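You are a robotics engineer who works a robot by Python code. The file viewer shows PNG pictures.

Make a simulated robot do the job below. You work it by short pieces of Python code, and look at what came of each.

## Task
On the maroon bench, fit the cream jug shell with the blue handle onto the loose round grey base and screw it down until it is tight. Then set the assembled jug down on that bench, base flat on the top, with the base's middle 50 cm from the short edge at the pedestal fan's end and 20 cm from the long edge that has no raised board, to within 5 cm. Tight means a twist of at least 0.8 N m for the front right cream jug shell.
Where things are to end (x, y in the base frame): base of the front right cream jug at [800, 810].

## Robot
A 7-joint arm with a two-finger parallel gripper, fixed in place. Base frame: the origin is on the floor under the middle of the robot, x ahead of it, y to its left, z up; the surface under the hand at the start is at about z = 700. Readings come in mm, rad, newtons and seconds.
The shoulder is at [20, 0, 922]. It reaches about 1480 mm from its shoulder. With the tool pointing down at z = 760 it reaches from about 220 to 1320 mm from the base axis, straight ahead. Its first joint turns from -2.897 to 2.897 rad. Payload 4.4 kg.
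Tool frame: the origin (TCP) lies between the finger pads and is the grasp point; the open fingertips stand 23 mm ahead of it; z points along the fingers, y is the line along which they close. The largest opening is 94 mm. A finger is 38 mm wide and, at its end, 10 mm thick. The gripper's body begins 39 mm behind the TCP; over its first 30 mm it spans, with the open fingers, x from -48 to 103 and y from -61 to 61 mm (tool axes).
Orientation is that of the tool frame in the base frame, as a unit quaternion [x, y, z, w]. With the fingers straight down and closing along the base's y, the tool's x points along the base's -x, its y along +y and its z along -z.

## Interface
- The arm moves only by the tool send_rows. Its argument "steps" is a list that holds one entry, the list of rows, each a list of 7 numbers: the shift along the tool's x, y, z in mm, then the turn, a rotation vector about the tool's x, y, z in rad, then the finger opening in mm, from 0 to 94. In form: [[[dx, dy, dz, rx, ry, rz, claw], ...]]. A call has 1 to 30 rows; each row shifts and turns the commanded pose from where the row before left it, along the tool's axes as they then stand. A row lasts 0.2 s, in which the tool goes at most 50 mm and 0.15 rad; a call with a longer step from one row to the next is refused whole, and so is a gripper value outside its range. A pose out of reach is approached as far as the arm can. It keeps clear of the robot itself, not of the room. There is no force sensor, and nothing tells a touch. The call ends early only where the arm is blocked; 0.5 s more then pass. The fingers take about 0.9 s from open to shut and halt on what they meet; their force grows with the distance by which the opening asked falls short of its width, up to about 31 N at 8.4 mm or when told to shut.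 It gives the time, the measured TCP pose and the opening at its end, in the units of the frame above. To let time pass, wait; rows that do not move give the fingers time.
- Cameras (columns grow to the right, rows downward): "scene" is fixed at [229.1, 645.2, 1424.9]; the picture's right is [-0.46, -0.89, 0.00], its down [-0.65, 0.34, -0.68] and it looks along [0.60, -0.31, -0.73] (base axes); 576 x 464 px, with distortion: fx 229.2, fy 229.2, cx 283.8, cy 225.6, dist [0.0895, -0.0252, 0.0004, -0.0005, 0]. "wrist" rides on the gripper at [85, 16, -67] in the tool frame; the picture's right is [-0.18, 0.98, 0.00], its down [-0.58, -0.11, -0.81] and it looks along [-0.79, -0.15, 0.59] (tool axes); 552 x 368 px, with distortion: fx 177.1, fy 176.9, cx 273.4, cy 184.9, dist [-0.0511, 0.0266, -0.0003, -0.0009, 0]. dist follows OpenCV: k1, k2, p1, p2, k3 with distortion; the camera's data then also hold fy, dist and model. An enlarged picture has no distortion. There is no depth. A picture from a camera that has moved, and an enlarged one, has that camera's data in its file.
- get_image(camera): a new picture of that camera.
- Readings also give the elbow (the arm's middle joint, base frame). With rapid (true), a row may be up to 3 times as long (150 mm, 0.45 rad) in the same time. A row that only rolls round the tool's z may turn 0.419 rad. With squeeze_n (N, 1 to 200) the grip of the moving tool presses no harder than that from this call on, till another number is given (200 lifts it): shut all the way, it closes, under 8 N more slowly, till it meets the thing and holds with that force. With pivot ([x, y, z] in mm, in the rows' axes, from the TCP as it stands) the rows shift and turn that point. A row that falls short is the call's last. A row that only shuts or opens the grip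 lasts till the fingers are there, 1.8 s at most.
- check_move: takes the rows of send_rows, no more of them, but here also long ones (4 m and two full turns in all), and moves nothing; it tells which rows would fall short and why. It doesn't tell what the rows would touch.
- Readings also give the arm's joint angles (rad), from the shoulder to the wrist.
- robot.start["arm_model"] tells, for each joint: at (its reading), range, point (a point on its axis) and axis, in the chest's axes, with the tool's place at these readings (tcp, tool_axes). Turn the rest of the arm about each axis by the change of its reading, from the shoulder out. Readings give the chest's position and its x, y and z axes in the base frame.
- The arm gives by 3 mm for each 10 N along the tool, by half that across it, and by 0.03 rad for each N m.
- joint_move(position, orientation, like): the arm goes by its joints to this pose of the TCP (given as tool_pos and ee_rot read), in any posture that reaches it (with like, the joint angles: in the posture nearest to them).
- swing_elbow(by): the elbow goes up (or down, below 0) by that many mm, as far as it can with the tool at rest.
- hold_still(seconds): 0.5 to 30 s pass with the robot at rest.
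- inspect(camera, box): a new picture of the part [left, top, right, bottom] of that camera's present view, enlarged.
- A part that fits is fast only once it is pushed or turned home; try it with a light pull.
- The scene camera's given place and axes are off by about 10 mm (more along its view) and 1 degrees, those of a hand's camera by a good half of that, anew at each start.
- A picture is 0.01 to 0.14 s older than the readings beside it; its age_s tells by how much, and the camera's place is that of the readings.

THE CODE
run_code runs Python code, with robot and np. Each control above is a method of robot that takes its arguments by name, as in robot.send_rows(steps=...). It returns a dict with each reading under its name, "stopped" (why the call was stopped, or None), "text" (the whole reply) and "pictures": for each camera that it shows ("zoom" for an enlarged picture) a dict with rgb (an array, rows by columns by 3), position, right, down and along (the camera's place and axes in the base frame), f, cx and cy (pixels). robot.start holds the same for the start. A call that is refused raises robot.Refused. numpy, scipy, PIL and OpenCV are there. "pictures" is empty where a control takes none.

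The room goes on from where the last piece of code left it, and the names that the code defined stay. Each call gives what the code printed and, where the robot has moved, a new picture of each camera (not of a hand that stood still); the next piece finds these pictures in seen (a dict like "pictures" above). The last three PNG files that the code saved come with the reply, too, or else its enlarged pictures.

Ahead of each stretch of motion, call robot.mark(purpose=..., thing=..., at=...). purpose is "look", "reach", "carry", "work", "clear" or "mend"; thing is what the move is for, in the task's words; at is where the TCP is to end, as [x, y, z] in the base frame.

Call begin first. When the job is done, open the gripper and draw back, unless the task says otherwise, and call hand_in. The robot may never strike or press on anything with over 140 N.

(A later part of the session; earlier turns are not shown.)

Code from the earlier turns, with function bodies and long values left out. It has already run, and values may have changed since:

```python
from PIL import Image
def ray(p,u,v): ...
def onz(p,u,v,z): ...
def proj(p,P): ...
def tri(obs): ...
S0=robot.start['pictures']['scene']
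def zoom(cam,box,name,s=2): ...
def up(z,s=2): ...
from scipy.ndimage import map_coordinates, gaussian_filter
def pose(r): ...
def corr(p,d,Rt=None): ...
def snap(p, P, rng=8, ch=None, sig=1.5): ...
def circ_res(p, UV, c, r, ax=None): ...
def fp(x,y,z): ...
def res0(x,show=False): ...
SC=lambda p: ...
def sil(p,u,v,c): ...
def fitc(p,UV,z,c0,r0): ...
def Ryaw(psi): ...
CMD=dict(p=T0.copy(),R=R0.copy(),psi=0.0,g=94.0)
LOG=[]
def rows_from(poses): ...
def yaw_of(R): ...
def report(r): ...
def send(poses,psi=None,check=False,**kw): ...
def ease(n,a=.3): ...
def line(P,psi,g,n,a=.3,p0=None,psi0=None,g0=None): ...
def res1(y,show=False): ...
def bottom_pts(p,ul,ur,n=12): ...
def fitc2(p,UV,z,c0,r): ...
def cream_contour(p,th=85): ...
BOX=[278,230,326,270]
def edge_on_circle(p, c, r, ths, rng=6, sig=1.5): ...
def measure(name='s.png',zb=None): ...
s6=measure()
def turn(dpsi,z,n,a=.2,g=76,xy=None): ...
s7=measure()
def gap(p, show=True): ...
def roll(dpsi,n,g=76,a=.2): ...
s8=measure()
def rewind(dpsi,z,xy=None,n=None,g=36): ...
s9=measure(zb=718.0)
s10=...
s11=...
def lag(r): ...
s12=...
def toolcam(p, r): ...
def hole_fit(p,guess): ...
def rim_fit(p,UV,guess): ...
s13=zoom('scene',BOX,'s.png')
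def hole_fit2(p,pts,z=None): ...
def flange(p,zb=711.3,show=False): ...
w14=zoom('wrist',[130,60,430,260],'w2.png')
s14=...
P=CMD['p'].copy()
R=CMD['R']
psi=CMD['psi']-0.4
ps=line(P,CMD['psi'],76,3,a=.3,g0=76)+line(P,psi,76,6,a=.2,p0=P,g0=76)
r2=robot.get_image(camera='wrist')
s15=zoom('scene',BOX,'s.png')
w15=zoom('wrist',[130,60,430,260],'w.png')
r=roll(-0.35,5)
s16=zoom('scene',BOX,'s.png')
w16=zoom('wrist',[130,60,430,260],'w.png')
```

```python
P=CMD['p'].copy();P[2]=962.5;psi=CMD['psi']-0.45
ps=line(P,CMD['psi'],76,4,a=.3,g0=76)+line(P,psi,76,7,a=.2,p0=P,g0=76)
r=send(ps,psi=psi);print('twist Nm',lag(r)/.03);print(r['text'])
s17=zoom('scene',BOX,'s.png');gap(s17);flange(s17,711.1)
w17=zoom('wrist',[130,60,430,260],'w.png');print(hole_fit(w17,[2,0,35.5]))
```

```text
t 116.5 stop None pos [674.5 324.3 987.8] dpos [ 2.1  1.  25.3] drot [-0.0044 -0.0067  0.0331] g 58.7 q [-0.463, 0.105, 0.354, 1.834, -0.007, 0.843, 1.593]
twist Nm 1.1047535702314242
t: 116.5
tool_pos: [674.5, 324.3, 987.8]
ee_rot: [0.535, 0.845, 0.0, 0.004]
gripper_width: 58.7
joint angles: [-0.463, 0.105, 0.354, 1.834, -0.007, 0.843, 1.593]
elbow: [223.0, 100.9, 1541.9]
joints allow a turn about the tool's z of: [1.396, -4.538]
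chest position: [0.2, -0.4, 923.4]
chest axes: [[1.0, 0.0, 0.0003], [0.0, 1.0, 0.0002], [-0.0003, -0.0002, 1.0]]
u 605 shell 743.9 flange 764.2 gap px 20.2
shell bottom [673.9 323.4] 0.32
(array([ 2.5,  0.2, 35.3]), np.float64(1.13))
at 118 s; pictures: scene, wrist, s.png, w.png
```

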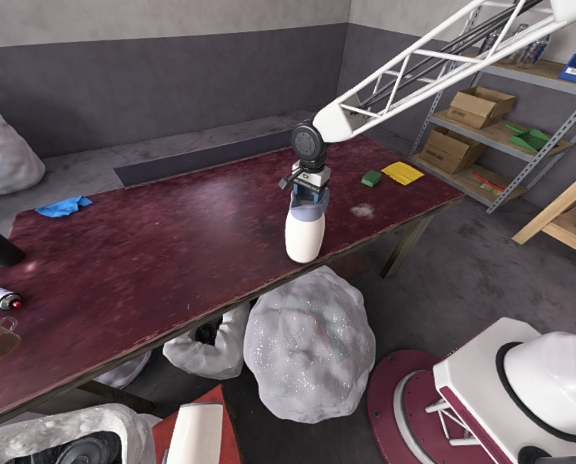

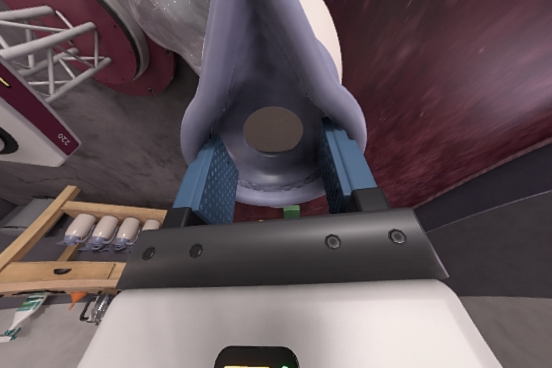

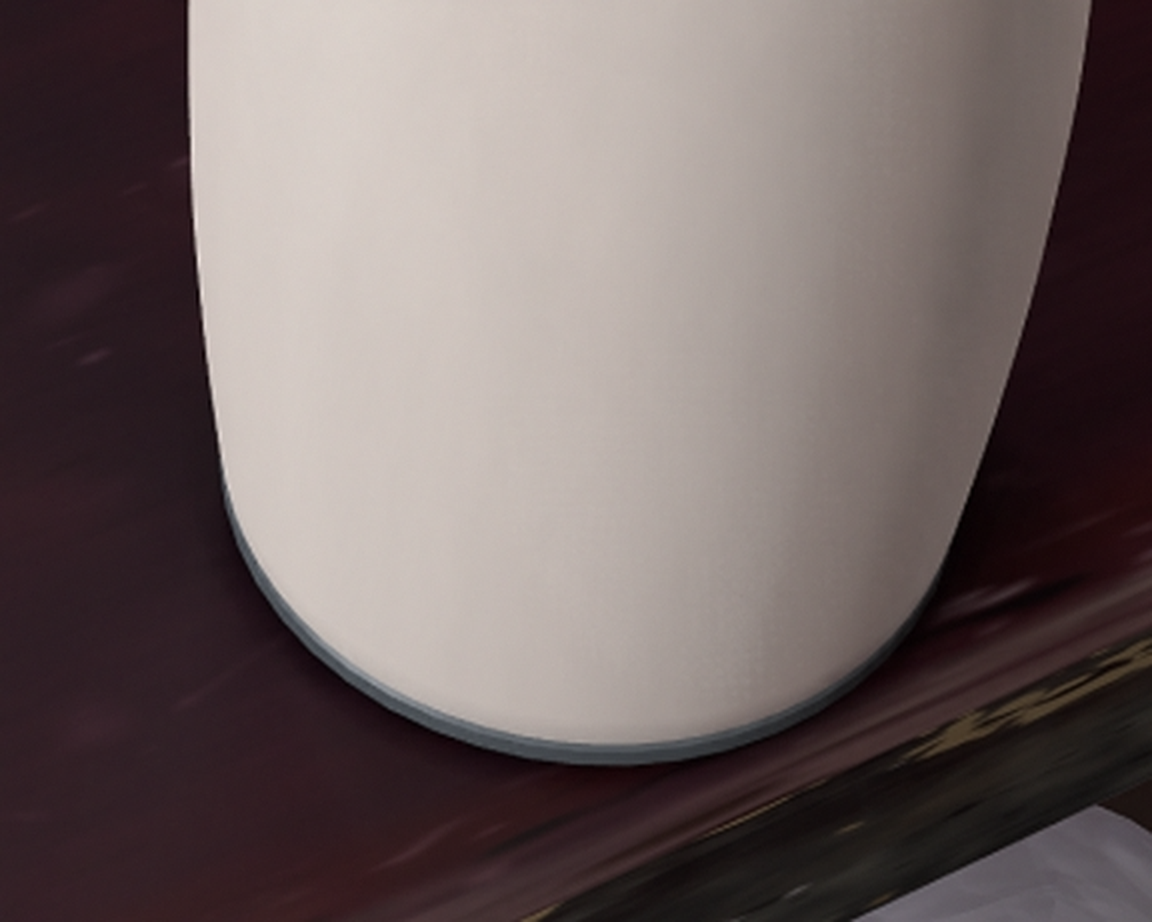

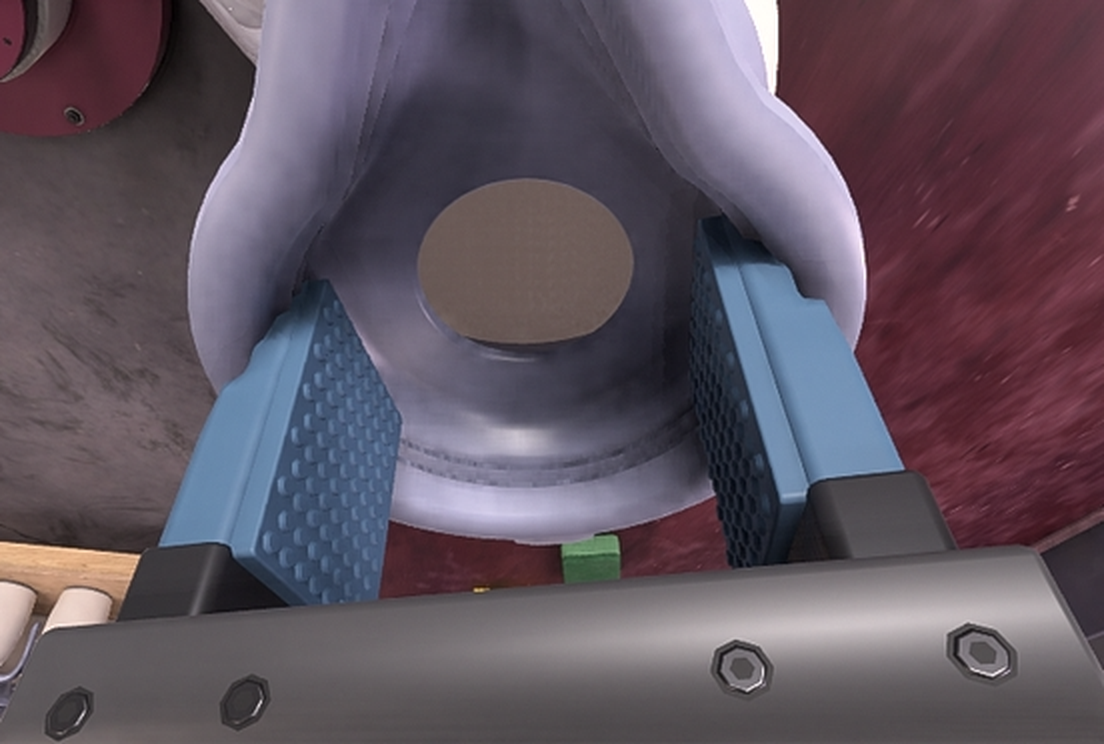

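```python
def gap2(p):
    im=p['rgb'].astype(float)
    R_=gaussian_filter(im[...,0],1.0);G=gaussian_filter(im[...,1]+im[...,2],1.0)
    dR=-np.gradient(R_,axis=0);dG=-np.gradient(G,axis=0)
    vs=np.array([690+np.argmax(dR[690:790,u]) for u in range(400,800)]);u0=400+int(np.mean(np.where(vs>=vs.max()-2)[0]))
    gs=[]
    for u in range(u0-130,u0+130):
        i=690+np.argmax(dR[690:790,u]);w=np.clip(dR[i-5:i+6,u],0,None)**2;v1=w@np.arange(i-5,i+6)/w.sum()
        j=i+13+np.argmax(dG[i+13:i+75,u]*(G[i+19:i+81,u]<75));w=np.clip(dG[j-5:j+6,u],0,None)**2;v2=w@np.arange(j-5,j+6)/w.sum()
        gs.append(v2-v1)
    gs=np.array(gs);m=np.median(gs);return u0,gs[np.abs(gs-m)<3].mean().round(2)
for n,p,a in (('s6',s6,-17.1),('s7',s7,-15.2),('s8',s8,-11.4),('s9',s9,-11.4),('s10',s10,-5.7),('s11',s11,0),('s12',s12,1.2),('s13',s13,1.2),('s14',s14,1.9),('s15',s15,2.3),('s16',s16,2.65),('s17',s17,3.1)): print(n,a,gap2(p))
strip=np.concatenate([p['rgb'][660:800,330:900] for p in (s11,s12,s14,s15,s16,s17)],0)
Image.fromarray(np.clip(strip*1.3,0,255).astype(np.uint8)).save('strip.png')
for r_ in LOG: print(r_['t'],r_['tool_pos'],r_['ee_rot'],r_['joint angles'])
```

```text
s6 -17.1 (418, np.float64(63.97))
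s7 -15.2 (793, np.float64(21.06))
s8 -11.4 (795, np.float64(48.57))
s9 -11.4 (796, np.float64(48.39))
s10 -5.7 (586, np.float64(37.57))
s11 0 (731, np.float64(24.35))
s12 1.2 (648, np.float64(21.96))
s13 1.2 (632, np.float64(22.47))
s14 1.9 (653, np.float64(21.32))
s15 2.3 (602, np.float64(21.31))
s16 2.65 (675, np.float64(20.81))
s17 3.1 (637, np.float64(20.65))
3.6 [851.5, 148.6, 1026.5] [0.708, -0.706, -0.001, 0.002] [-0.178, 0.253, 0.29, 1.625, -0.003, 0.976, -1.393]
5.1 [848.7, 150.3, 981.6] [0.708, -0.706, -0.001, 0.002] [-0.18, 0.272, 0.319, 1.639, -0.003, 0.915, -1.391]
12.1 [848.8, 150.2, 981.6] [0.708, -0.706, -0.001, 0.002] [-0.178, 0.272, 0.319, 1.639, -0.003, 0.915, -1.393]
15.1 [849.2, 149.7, 1027.5] [0.708, -0.706, -0.002, 0.002] [-0.178, 0.248, 0.295, 1.625, -0.002, 0.977, -1.393]
22.1 [674.9, 326.8, 1014.5] [0.995, 0.095, 0.0, 0.001] [-0.464, 0.084, 0.353, 1.812, -0.002, 0.894, -2.864]
26.6 [676.2, 331.9, 999.6] [0.996, 0.094, -0.001, 0.001] [-0.469, 0.094, 0.363, 1.812, -0.002, 0.873, -2.857]
28.4 [675.3, 331.8, 998.7] [0.996, 0.094, 0.0, 0.0] [-0.468, 0.094, 0.365, 1.812, 0.0, 0.871, -2.861]
33.3 [675.1, 330.2, 997.9] [-0.658, 0.753, 0.002, 0.0] [-0.466, 0.089, 0.377, 1.803, 0.003, 0.873, -0.972]
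40.4 [676.6, 331.1, 996.8] [0.926, 0.378, 0.001, 0.001] [-0.466, 0.099, 0.36, 1.817, -0.003, 0.862, 2.834]
45.6 [675.3, 329.5, 997.3] [0.995, 0.096, -0.001, 0.001] [-0.464, 0.103, 0.353, 1.82, 0.0, 0.871, -2.869]
50.9 [674.6, 328.7, 995.7] [0.995, 0.095, -0.001, 0.001] [-0.464, 0.103, 0.353, 1.82, -0.002, 0.869, -2.869]
56.6 [676.9, 328.5, 993.0] [0.926, 0.377, -0.001, 0.001] [-0.464, 0.11, 0.347, 1.826, -0.003, 0.86, 2.836]
70.8 [675.0, 327.6, 993.3] [0.995, 0.096, -0.001, 0.002] [-0.464, 0.108, 0.346, 1.831, -0.003, 0.859, -2.866]
76.7 [675.0, 327.2, 988.5] [0.926, 0.377, 0.002, 0.0] [-0.464, 0.113, 0.339, 1.838, -0.002, 0.846, 2.833]
87.2 [674.0, 326.9, 989.0] [0.824, -0.566, -0.001, 0.0] [-0.463, 0.098, 0.37, 1.819, 0.002, 0.853, -1.475]
90.5 [677.0, 325.5, 987.6] [-0.364, 0.931, -0.001, 0.008] [-0.463, 0.093, 0.38, 1.815, -0.003, 0.84, -0.279]
93.1 [675.2, 325.8, 987.1] [-0.363, 0.932, 0.0, 0.003] [-0.463, 0.093, 0.38, 1.815, 0.0, 0.85, -0.279]
98.4 [672.5, 323.4, 989.0] [-0.363, 0.932, 0.0, 0.003] [-0.461, 0.086, 0.38, 1.82, 0.0, 0.85, -0.281]
101.6 [672.3, 323.4, 988.5] [-0.027, 1.0, 0.0, 0.003] [-0.463, 0.084, 0.386, 1.819, -0.003, 0.848, 0.41]
105.4 [673.0, 324.2, 988.7] [0.168, 0.986, 0.0, 0.005] [-0.463, 0.106, 0.347, 1.84, -0.01, 0.843, 0.808]
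110.5 [673.3, 324.3, 988.4] [0.336, 0.942, 0.0, 0.003] [-0.463, 0.106, 0.351, 1.836, -0.005, 0.845, 1.152]
116.5 [674.5, 324.3, 987.8] [0.535, 0.845, 0.0, 0.004] [-0.463, 0.105, 0.354, 1.834, -0.007, 0.843, 1.593]
at 118 s; pictures: strip.png
```

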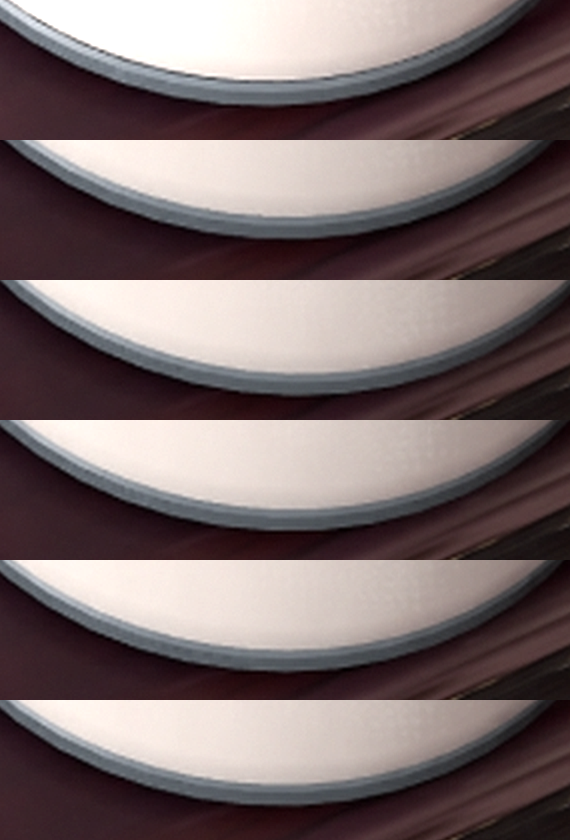

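```python
P=CMD['p'].copy();P[2]=959.6;psi=CMD['psi']-0.35
ps=[(P,CMD['R'],76)]+line(P,psi,76,6,a=.2,p0=P,g0=76)
r=send(ps,psi=psi);print('twist Nm',lag(r)/.03)
s18=zoom('scene',BOX,'s.png');print(gap2(s18));flange(s18,711.0)
w18=zoom('wrist',[130,60,430,260],'w.png');print(hole_fit(w18,[2,0,35.5]))
tz=zoom('scene',[20,200,300,400],'t.png',s=2)
print(proj(SC(S0),[[800,810,702]]),proj(SC(tz),[[800,810,702]]))
```

```text
t 121.5 stop None pos [675.3 325.3 987.5] dpos [ 2.9  2.  27.9] drot [ 0.0016 -0.007   0.0374] g 58.7 q [-0.463, 0.105, 0.358, 1.831, -0.003, 0.841, 1.937]
twist Nm 1.2482144421258403
(666, np.float64(20.4))
shell bottom [674.8 324.2] 0.39
(array([ 2. ,  0.1, 35.6]), np.float64(0.66))
[[165.65552738 276.43276426]] [[575.44122131 367.09613655]]
at 124 s; pictures: scene, wrist, s.png, w.png, t.png
```

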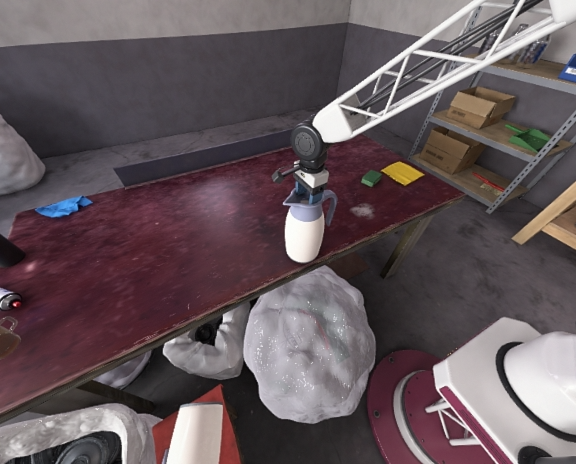

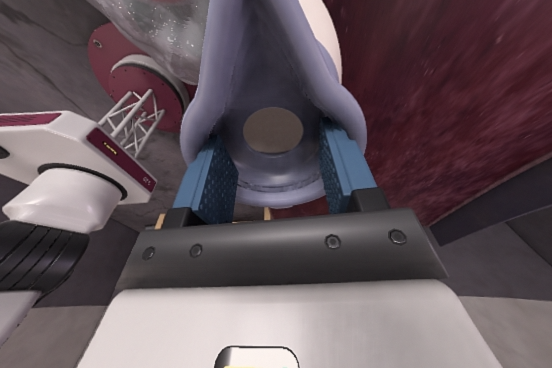

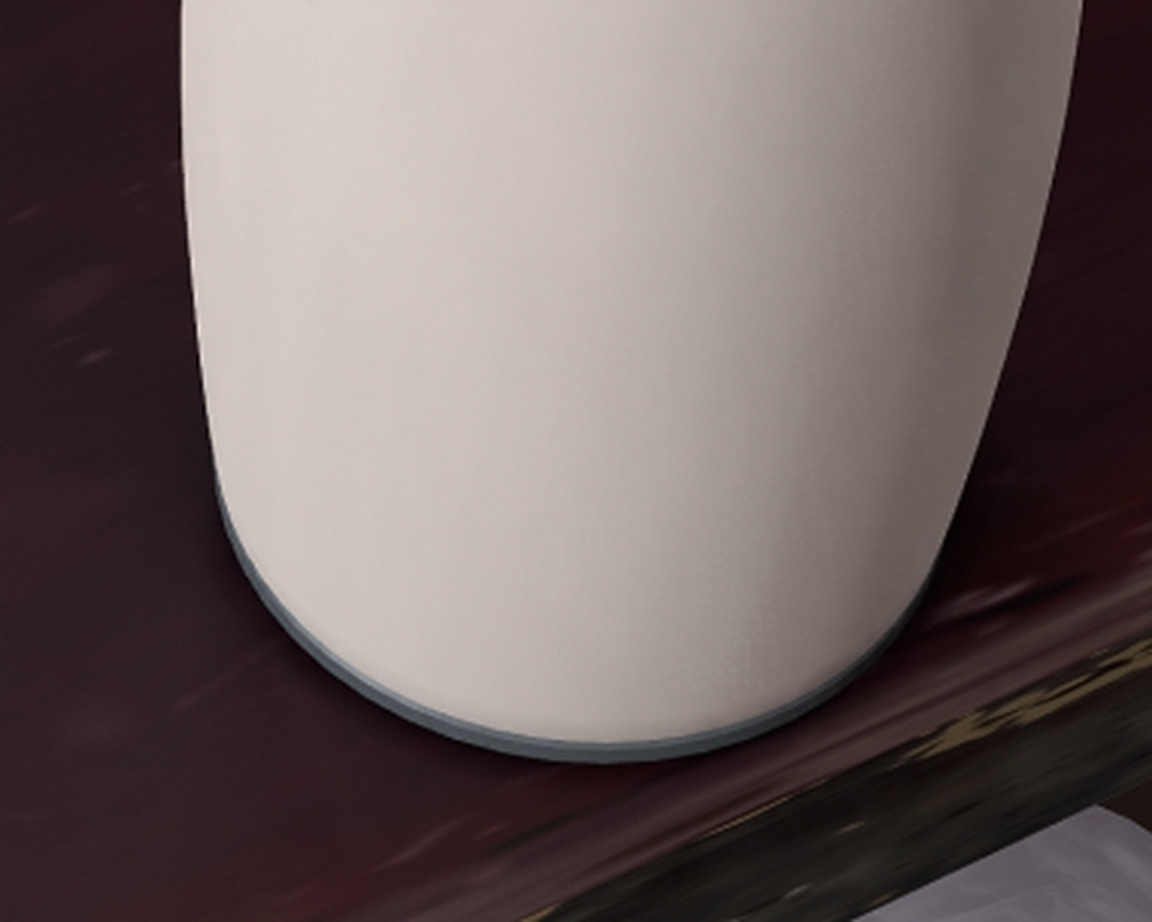

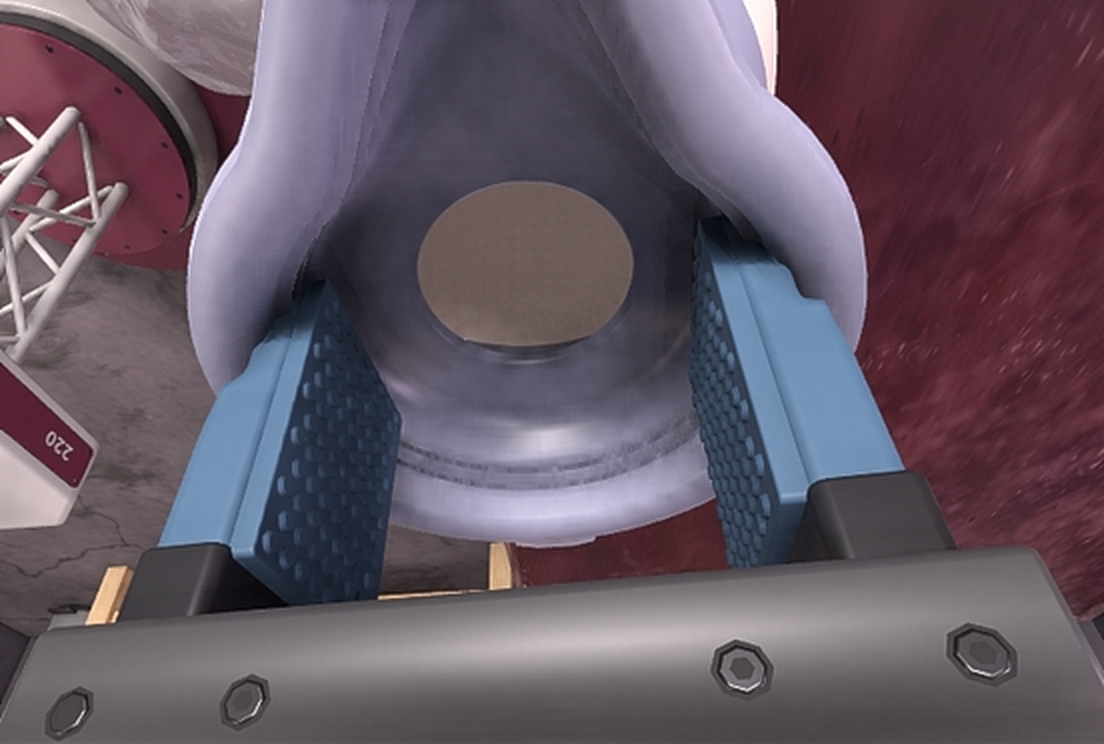

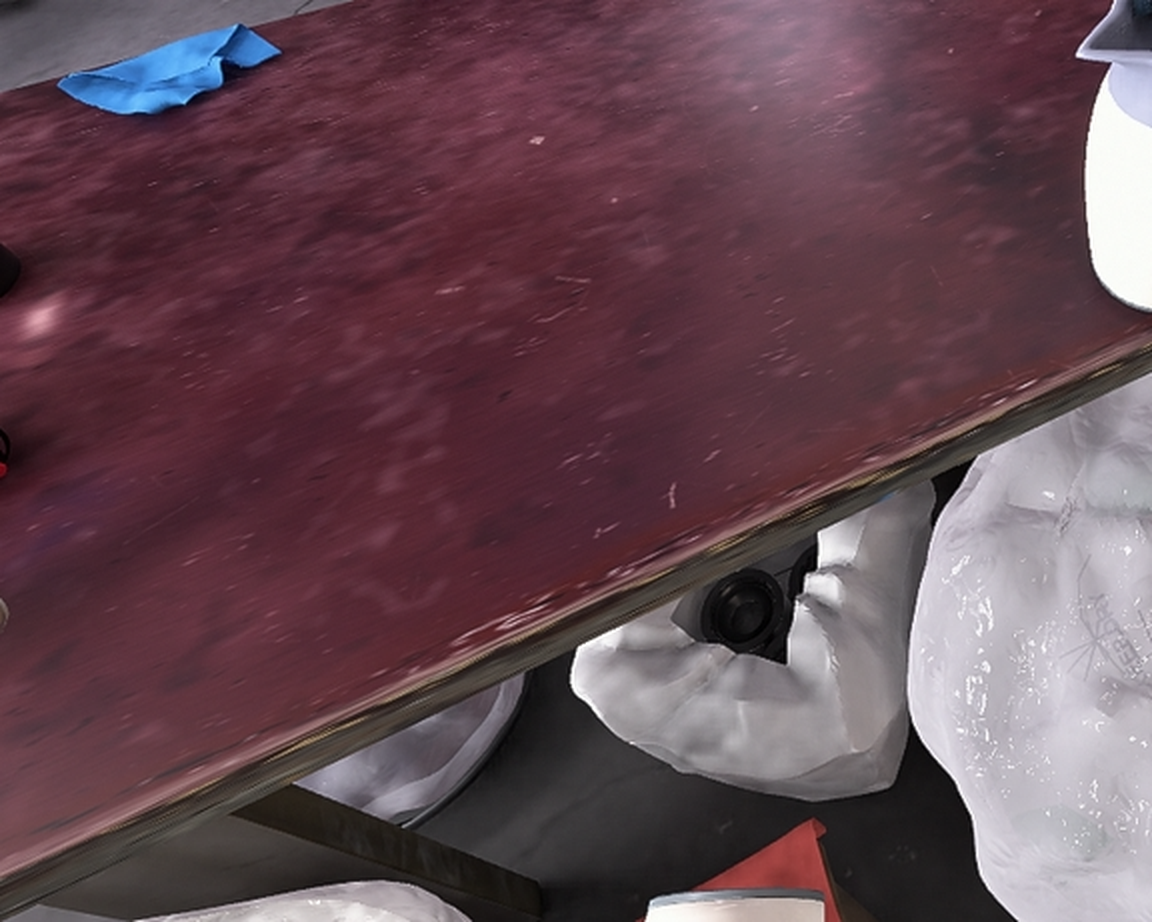

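```python
tgt=np.array([674.0,324.5,1022.0])
robot.mark(purpose='carry',thing='assembled jug',at=tgt.tolist())
psi=CMD['psi']+0.03
Pm=np.array([674.0,324.5,988.0])
ps=line(Pm,psi,76,4,a=.3,g0=76)+line(tgt,psi,76,5,a=.4,p0=Pm,psi0=psi,g0=76)
r=send(ps,psi=psi)
s19=zoom('scene',[260,195,350,275],'s.png')
w19=zoom('wrist',[130,60,430,260],'w.png');print(hole_fit(w19,[2,0,35.5]))
```

```text
t 126.7 stop None pos [ 672.5  324.5 1020.3] dpos [-1.5  0.  -1.7] drot [0.0013 0.0015 0.0031] g 58.9 q [-0.463, 0.082, 0.339, 1.824, 0.0, 0.899, 1.939]
(array([ 2.1,  0.2, 35.5]), np.float64(0.65))
at 128 s; pictures: scene, wrist, s.png, w.png
```

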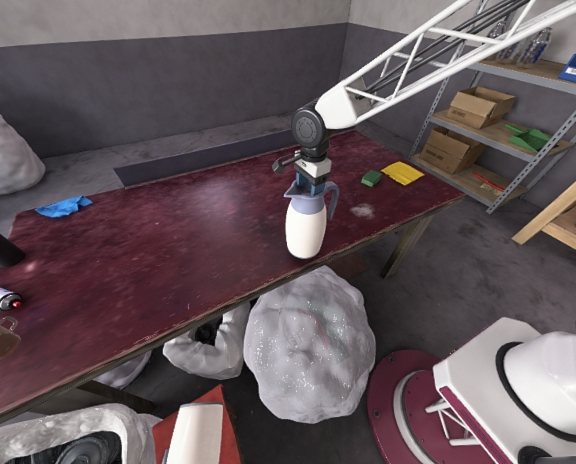

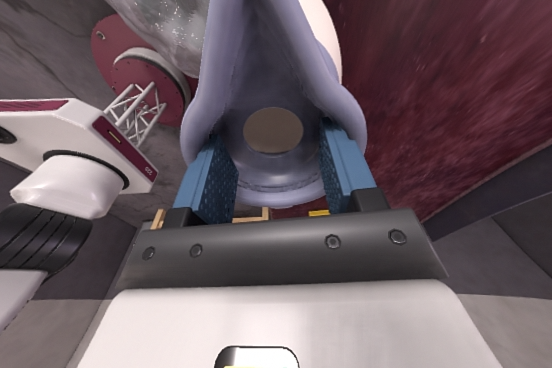

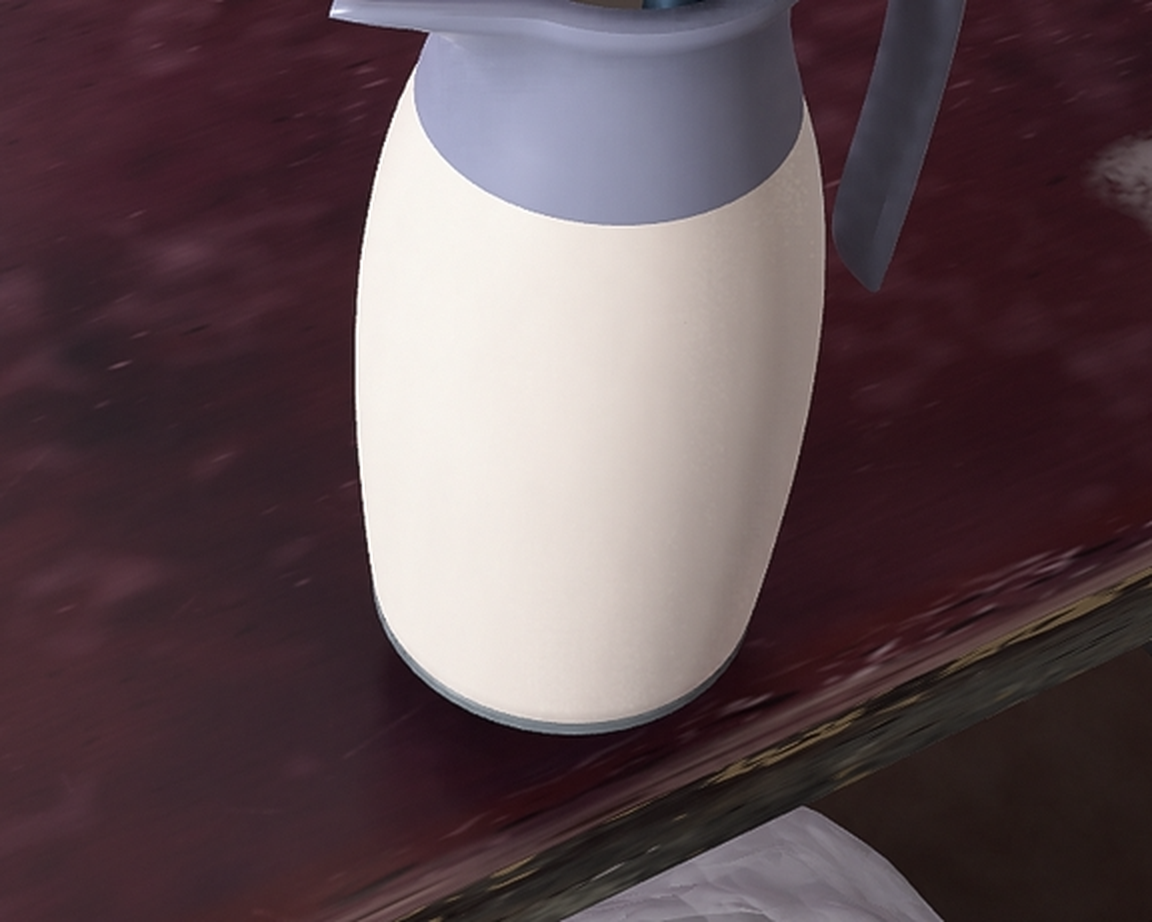

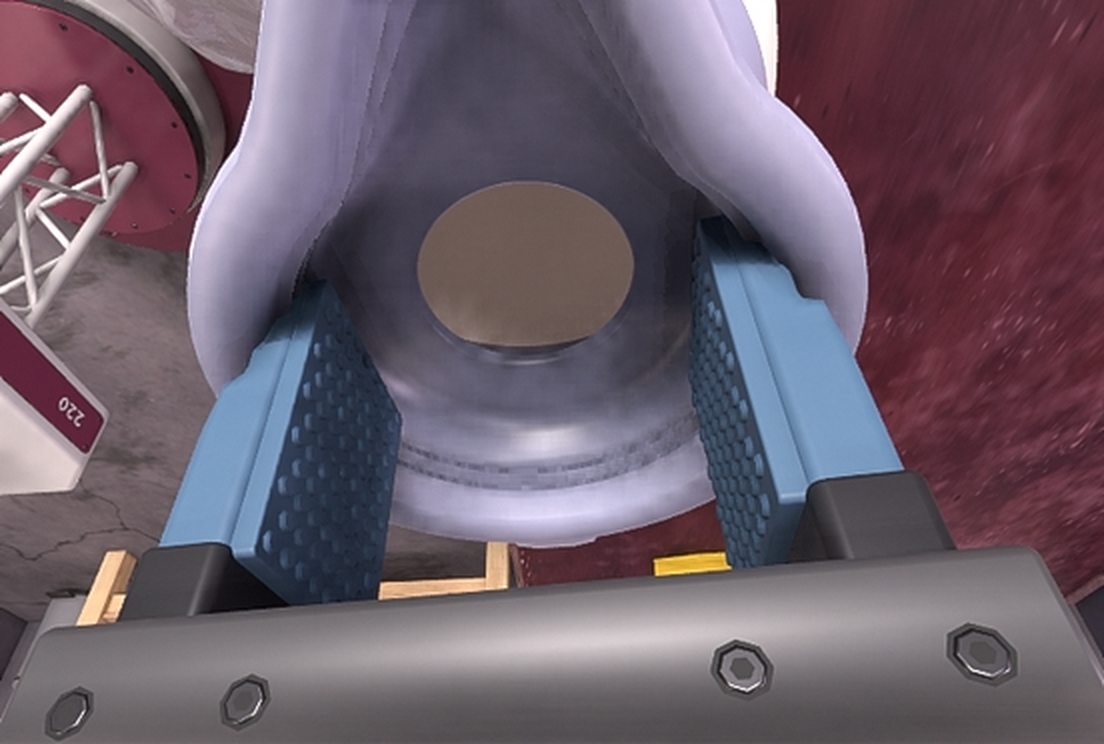

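```python
tgt=np.array([801.0,810.0,988.0])
robot.mark(purpose='carry',thing='assembled jug to its place on the bench',at=tgt.tolist())
p0=CMD['p'].copy();n=19;ps=[]
for k in ease(n,.33):
    P=p0+(tgt-p0)*k;P[2]=p0[2]-16*np.clip((k-.88)/.12,0,1)**2
    ps.append((P,CMD['R'],76))
for z in (1000,995,991.5,989.3,988.0): ps.append((np.array([*tgt[:2],z]),CMD['R'],76))
print(np.abs(np.array(rows_from(ps))).max(0));send(ps,check=True)
r=send(ps)
s20=zoom('scene',[100,190,230,310],'s.png')
w20=zoom('wrist',[130,60,430,260],'w.png');print(hole_fit(w20,[2,0,35.5]))
```

```text
[37.10325 13.3192   6.       0.       0.       0.      76.     ]
every row is in reach
t 133.3 stop None pos [798.7 810.2 987.9] dpos [-2.3  0.2 -0.1] drot [ 0.0015 -0.0013  0.0031] g 58.8 q [-0.805, 0.737, 0.169, 1.031, 0.0, 1.204, 2.283]
(array([ 2.1,  0.1, 35.5]), np.float64(0.62))
at 135 s; pictures: scene, wrist, s.png, w.png
```

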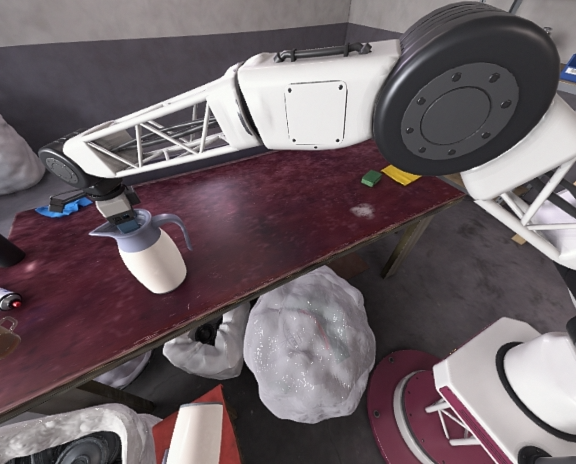

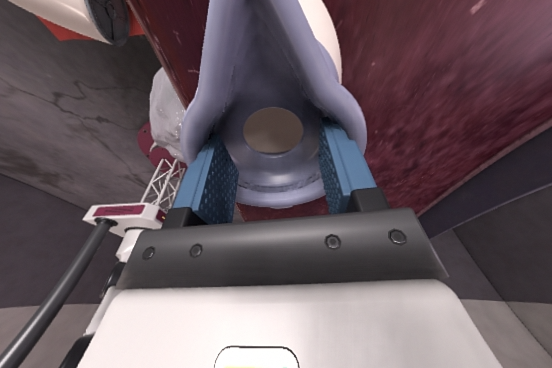

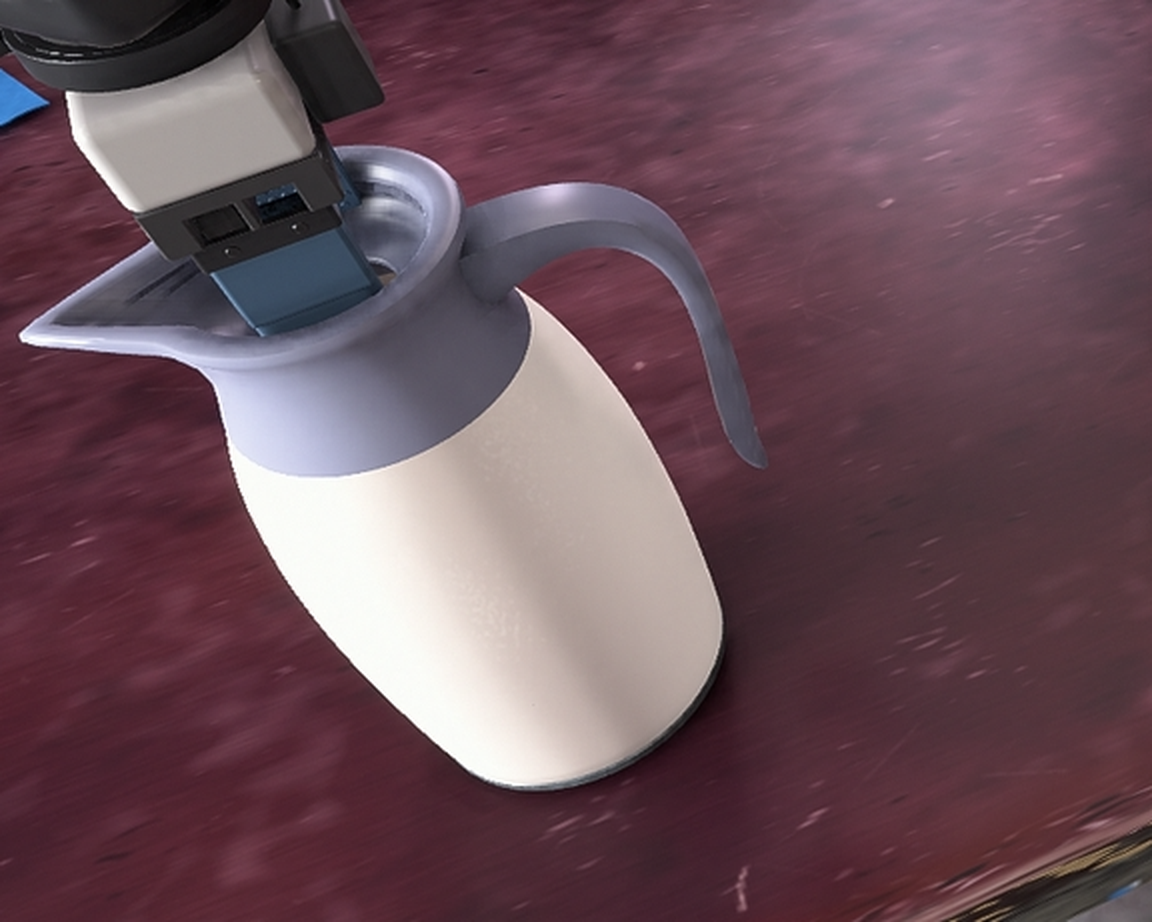

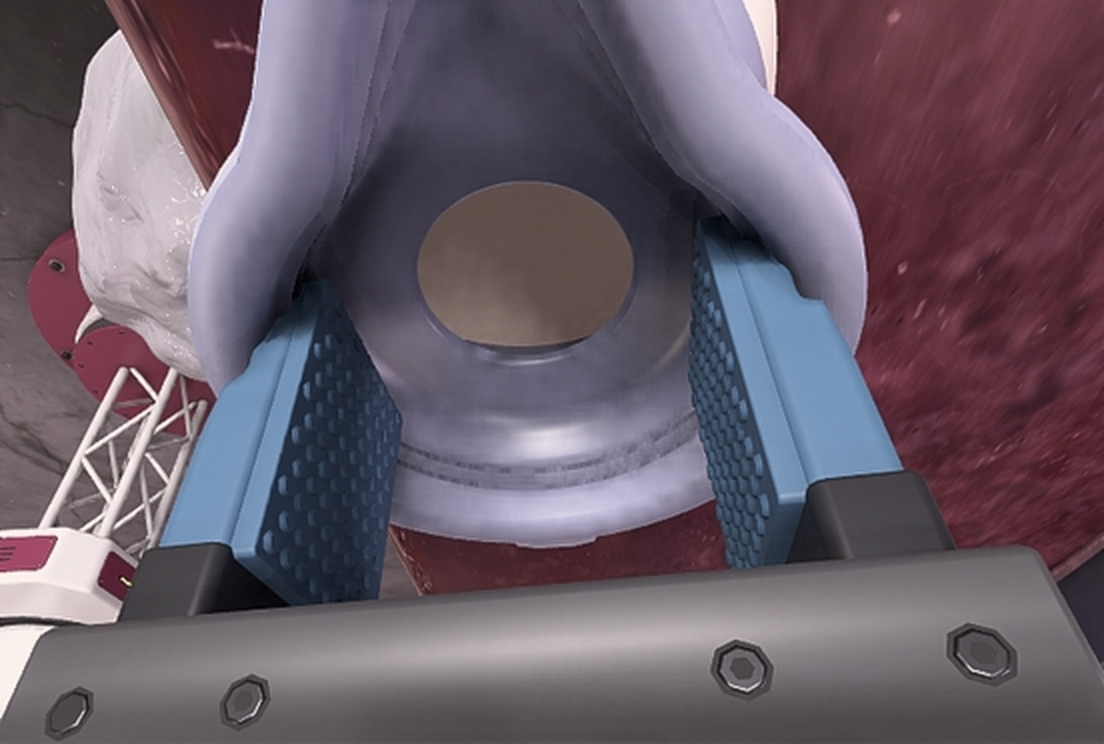

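```python
end=np.array([735.0,720.0,1140.0])
robot.mark(purpose='clear',thing='assembled jug',at=end.tolist())
P=CMD['p'].copy();R=CMD['R']
ps=[(P,R,38)]
for k in ease(11,.35):
    Q=P.copy();Q[2]=P[2]+(end[2]-P[2])*k
    h=np.clip((k-.3)/.7,0,1);Q[:2]=P[:2]+(end[:2]-P[:2])*h**1.6
    ps.append((Q,R,38 if k<.42 else 94))
print(np.abs(np.array(rows_from(ps))).max(0))
r=send(ps)
s21=zoom('scene',[100,190,230,310],'s.png')
s22=zoom('scene',[140,255,195,300],'s2.png')
e=edge_on_circle(SC(s22),[799,810,711],63.2,np.linspace(-55,55,15),rng=40)
print(fitc2(SC(s22),e,711,(800,810),63.2))
for n,(u,v) in dict(nearM=(200,317),leftedge=(14,226),farL=(18,213)).items(): print(n,onz(SC(S0),u,v,702))
```

```text
[19.17643 16.87152 21.25866  0.       0.       0.      94.     ]
t 139.0 stop None pos [ 731.4  721.2 1138.2] dpos [-3.6  1.2 -1.8] drot [0.0028 0.0001 0.0031] g 93.9 q [-0.791, 0.483, 0.178, 1.218, 0.0, 1.26, 2.269]
(array([796.1, 808.6]), np.float64(5.83))
nearM [600.86239422 739.52077717 702.        ]
leftedge [1322.66796834 1289.10106966  702.        ]
farL [1407.53315917 1289.58362369  702.        ]
at 139 s; pictures: scene, wrist, s.png, s2.png
```

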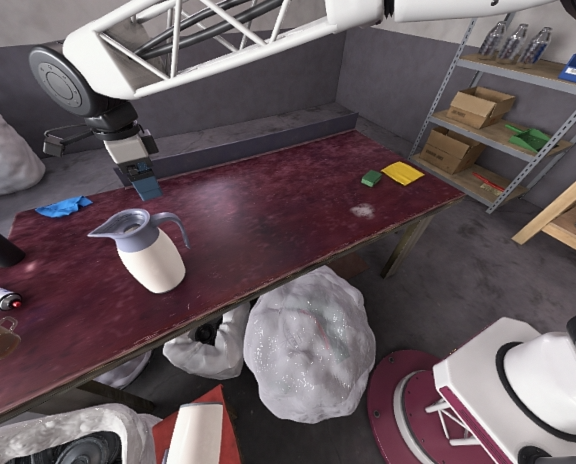

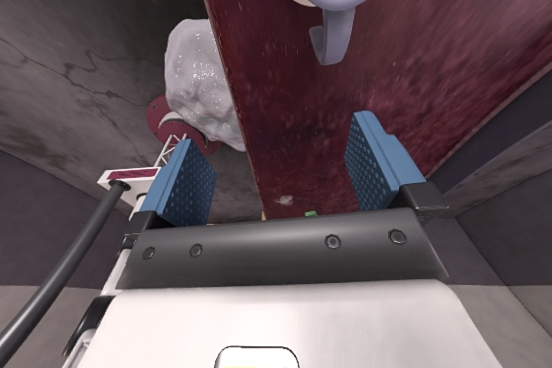

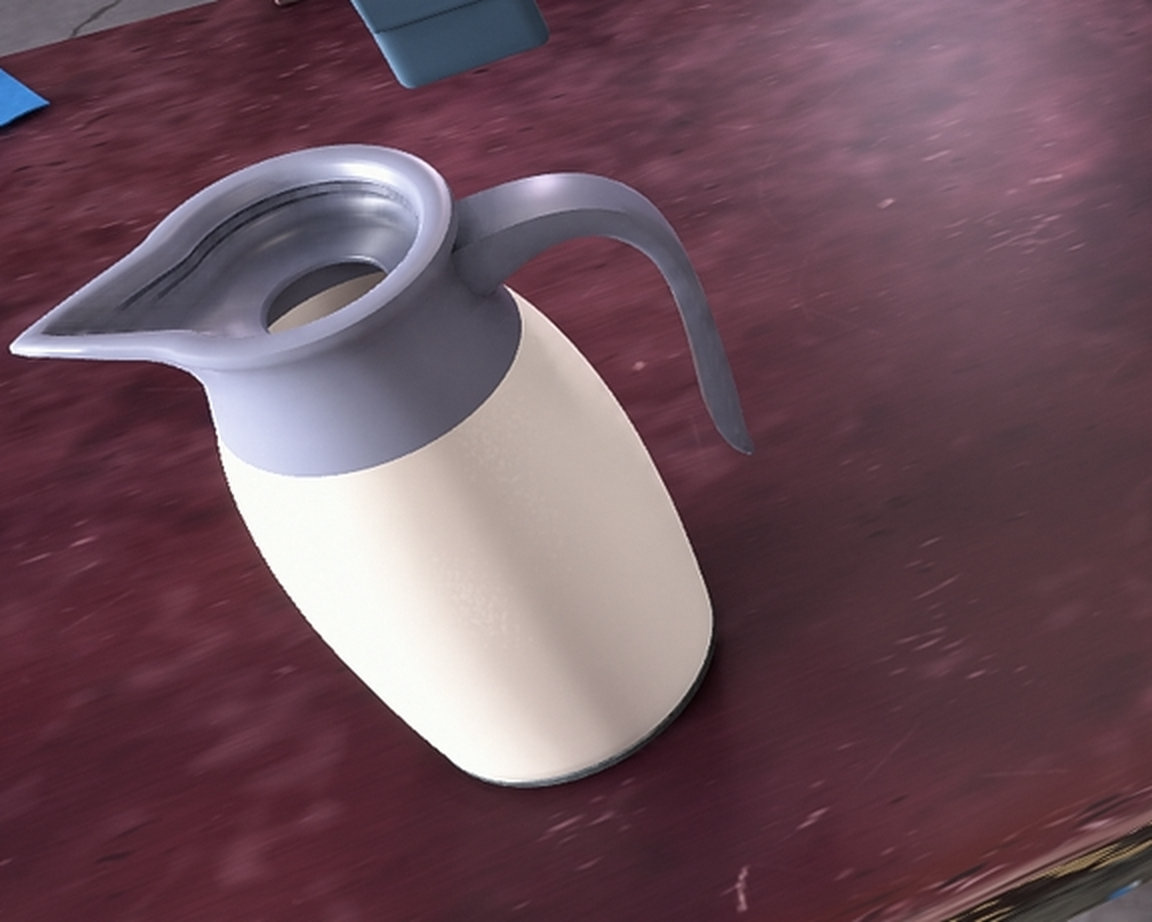

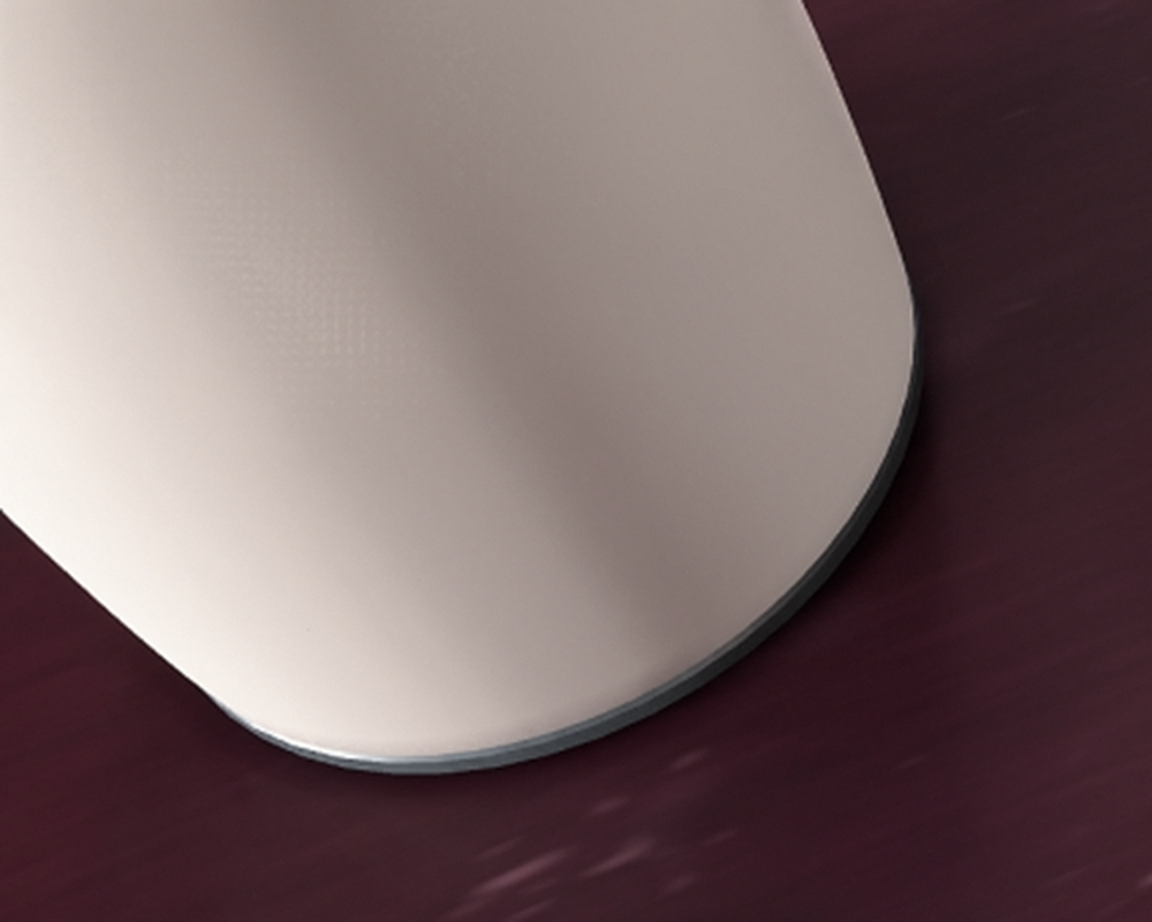

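```python
s23=zoom('scene',[100,190,230,310],None)
d=np.abs(gaussian_filter(s23['rgb'].astype(float),(2,2,0))-gaussian_filter(s21['rgb'].astype(float),(2,2,0)));print('jug diff',d.mean().round(2),d.max().round(1))
S9=robot.get_image(camera='scene')['pictures']['scene']
Image.fromarray(np.concatenate([S0['rgb'],S9['rgb']],1)).save('cmp.png')
```

```text
jug diff 0.36 2.4
at 139 s; pictures: cmp.png
```

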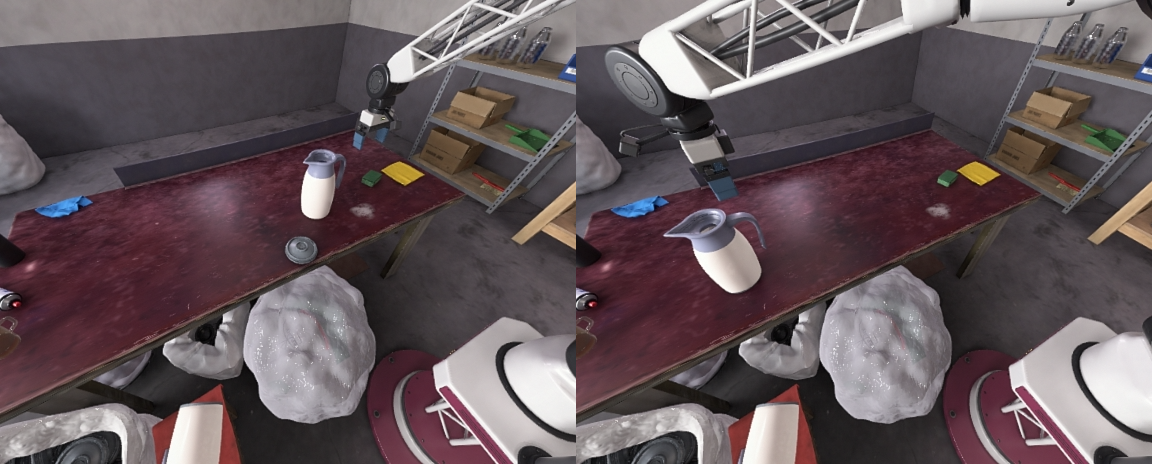

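Request:
hand_in()

```text
Handed in.
```

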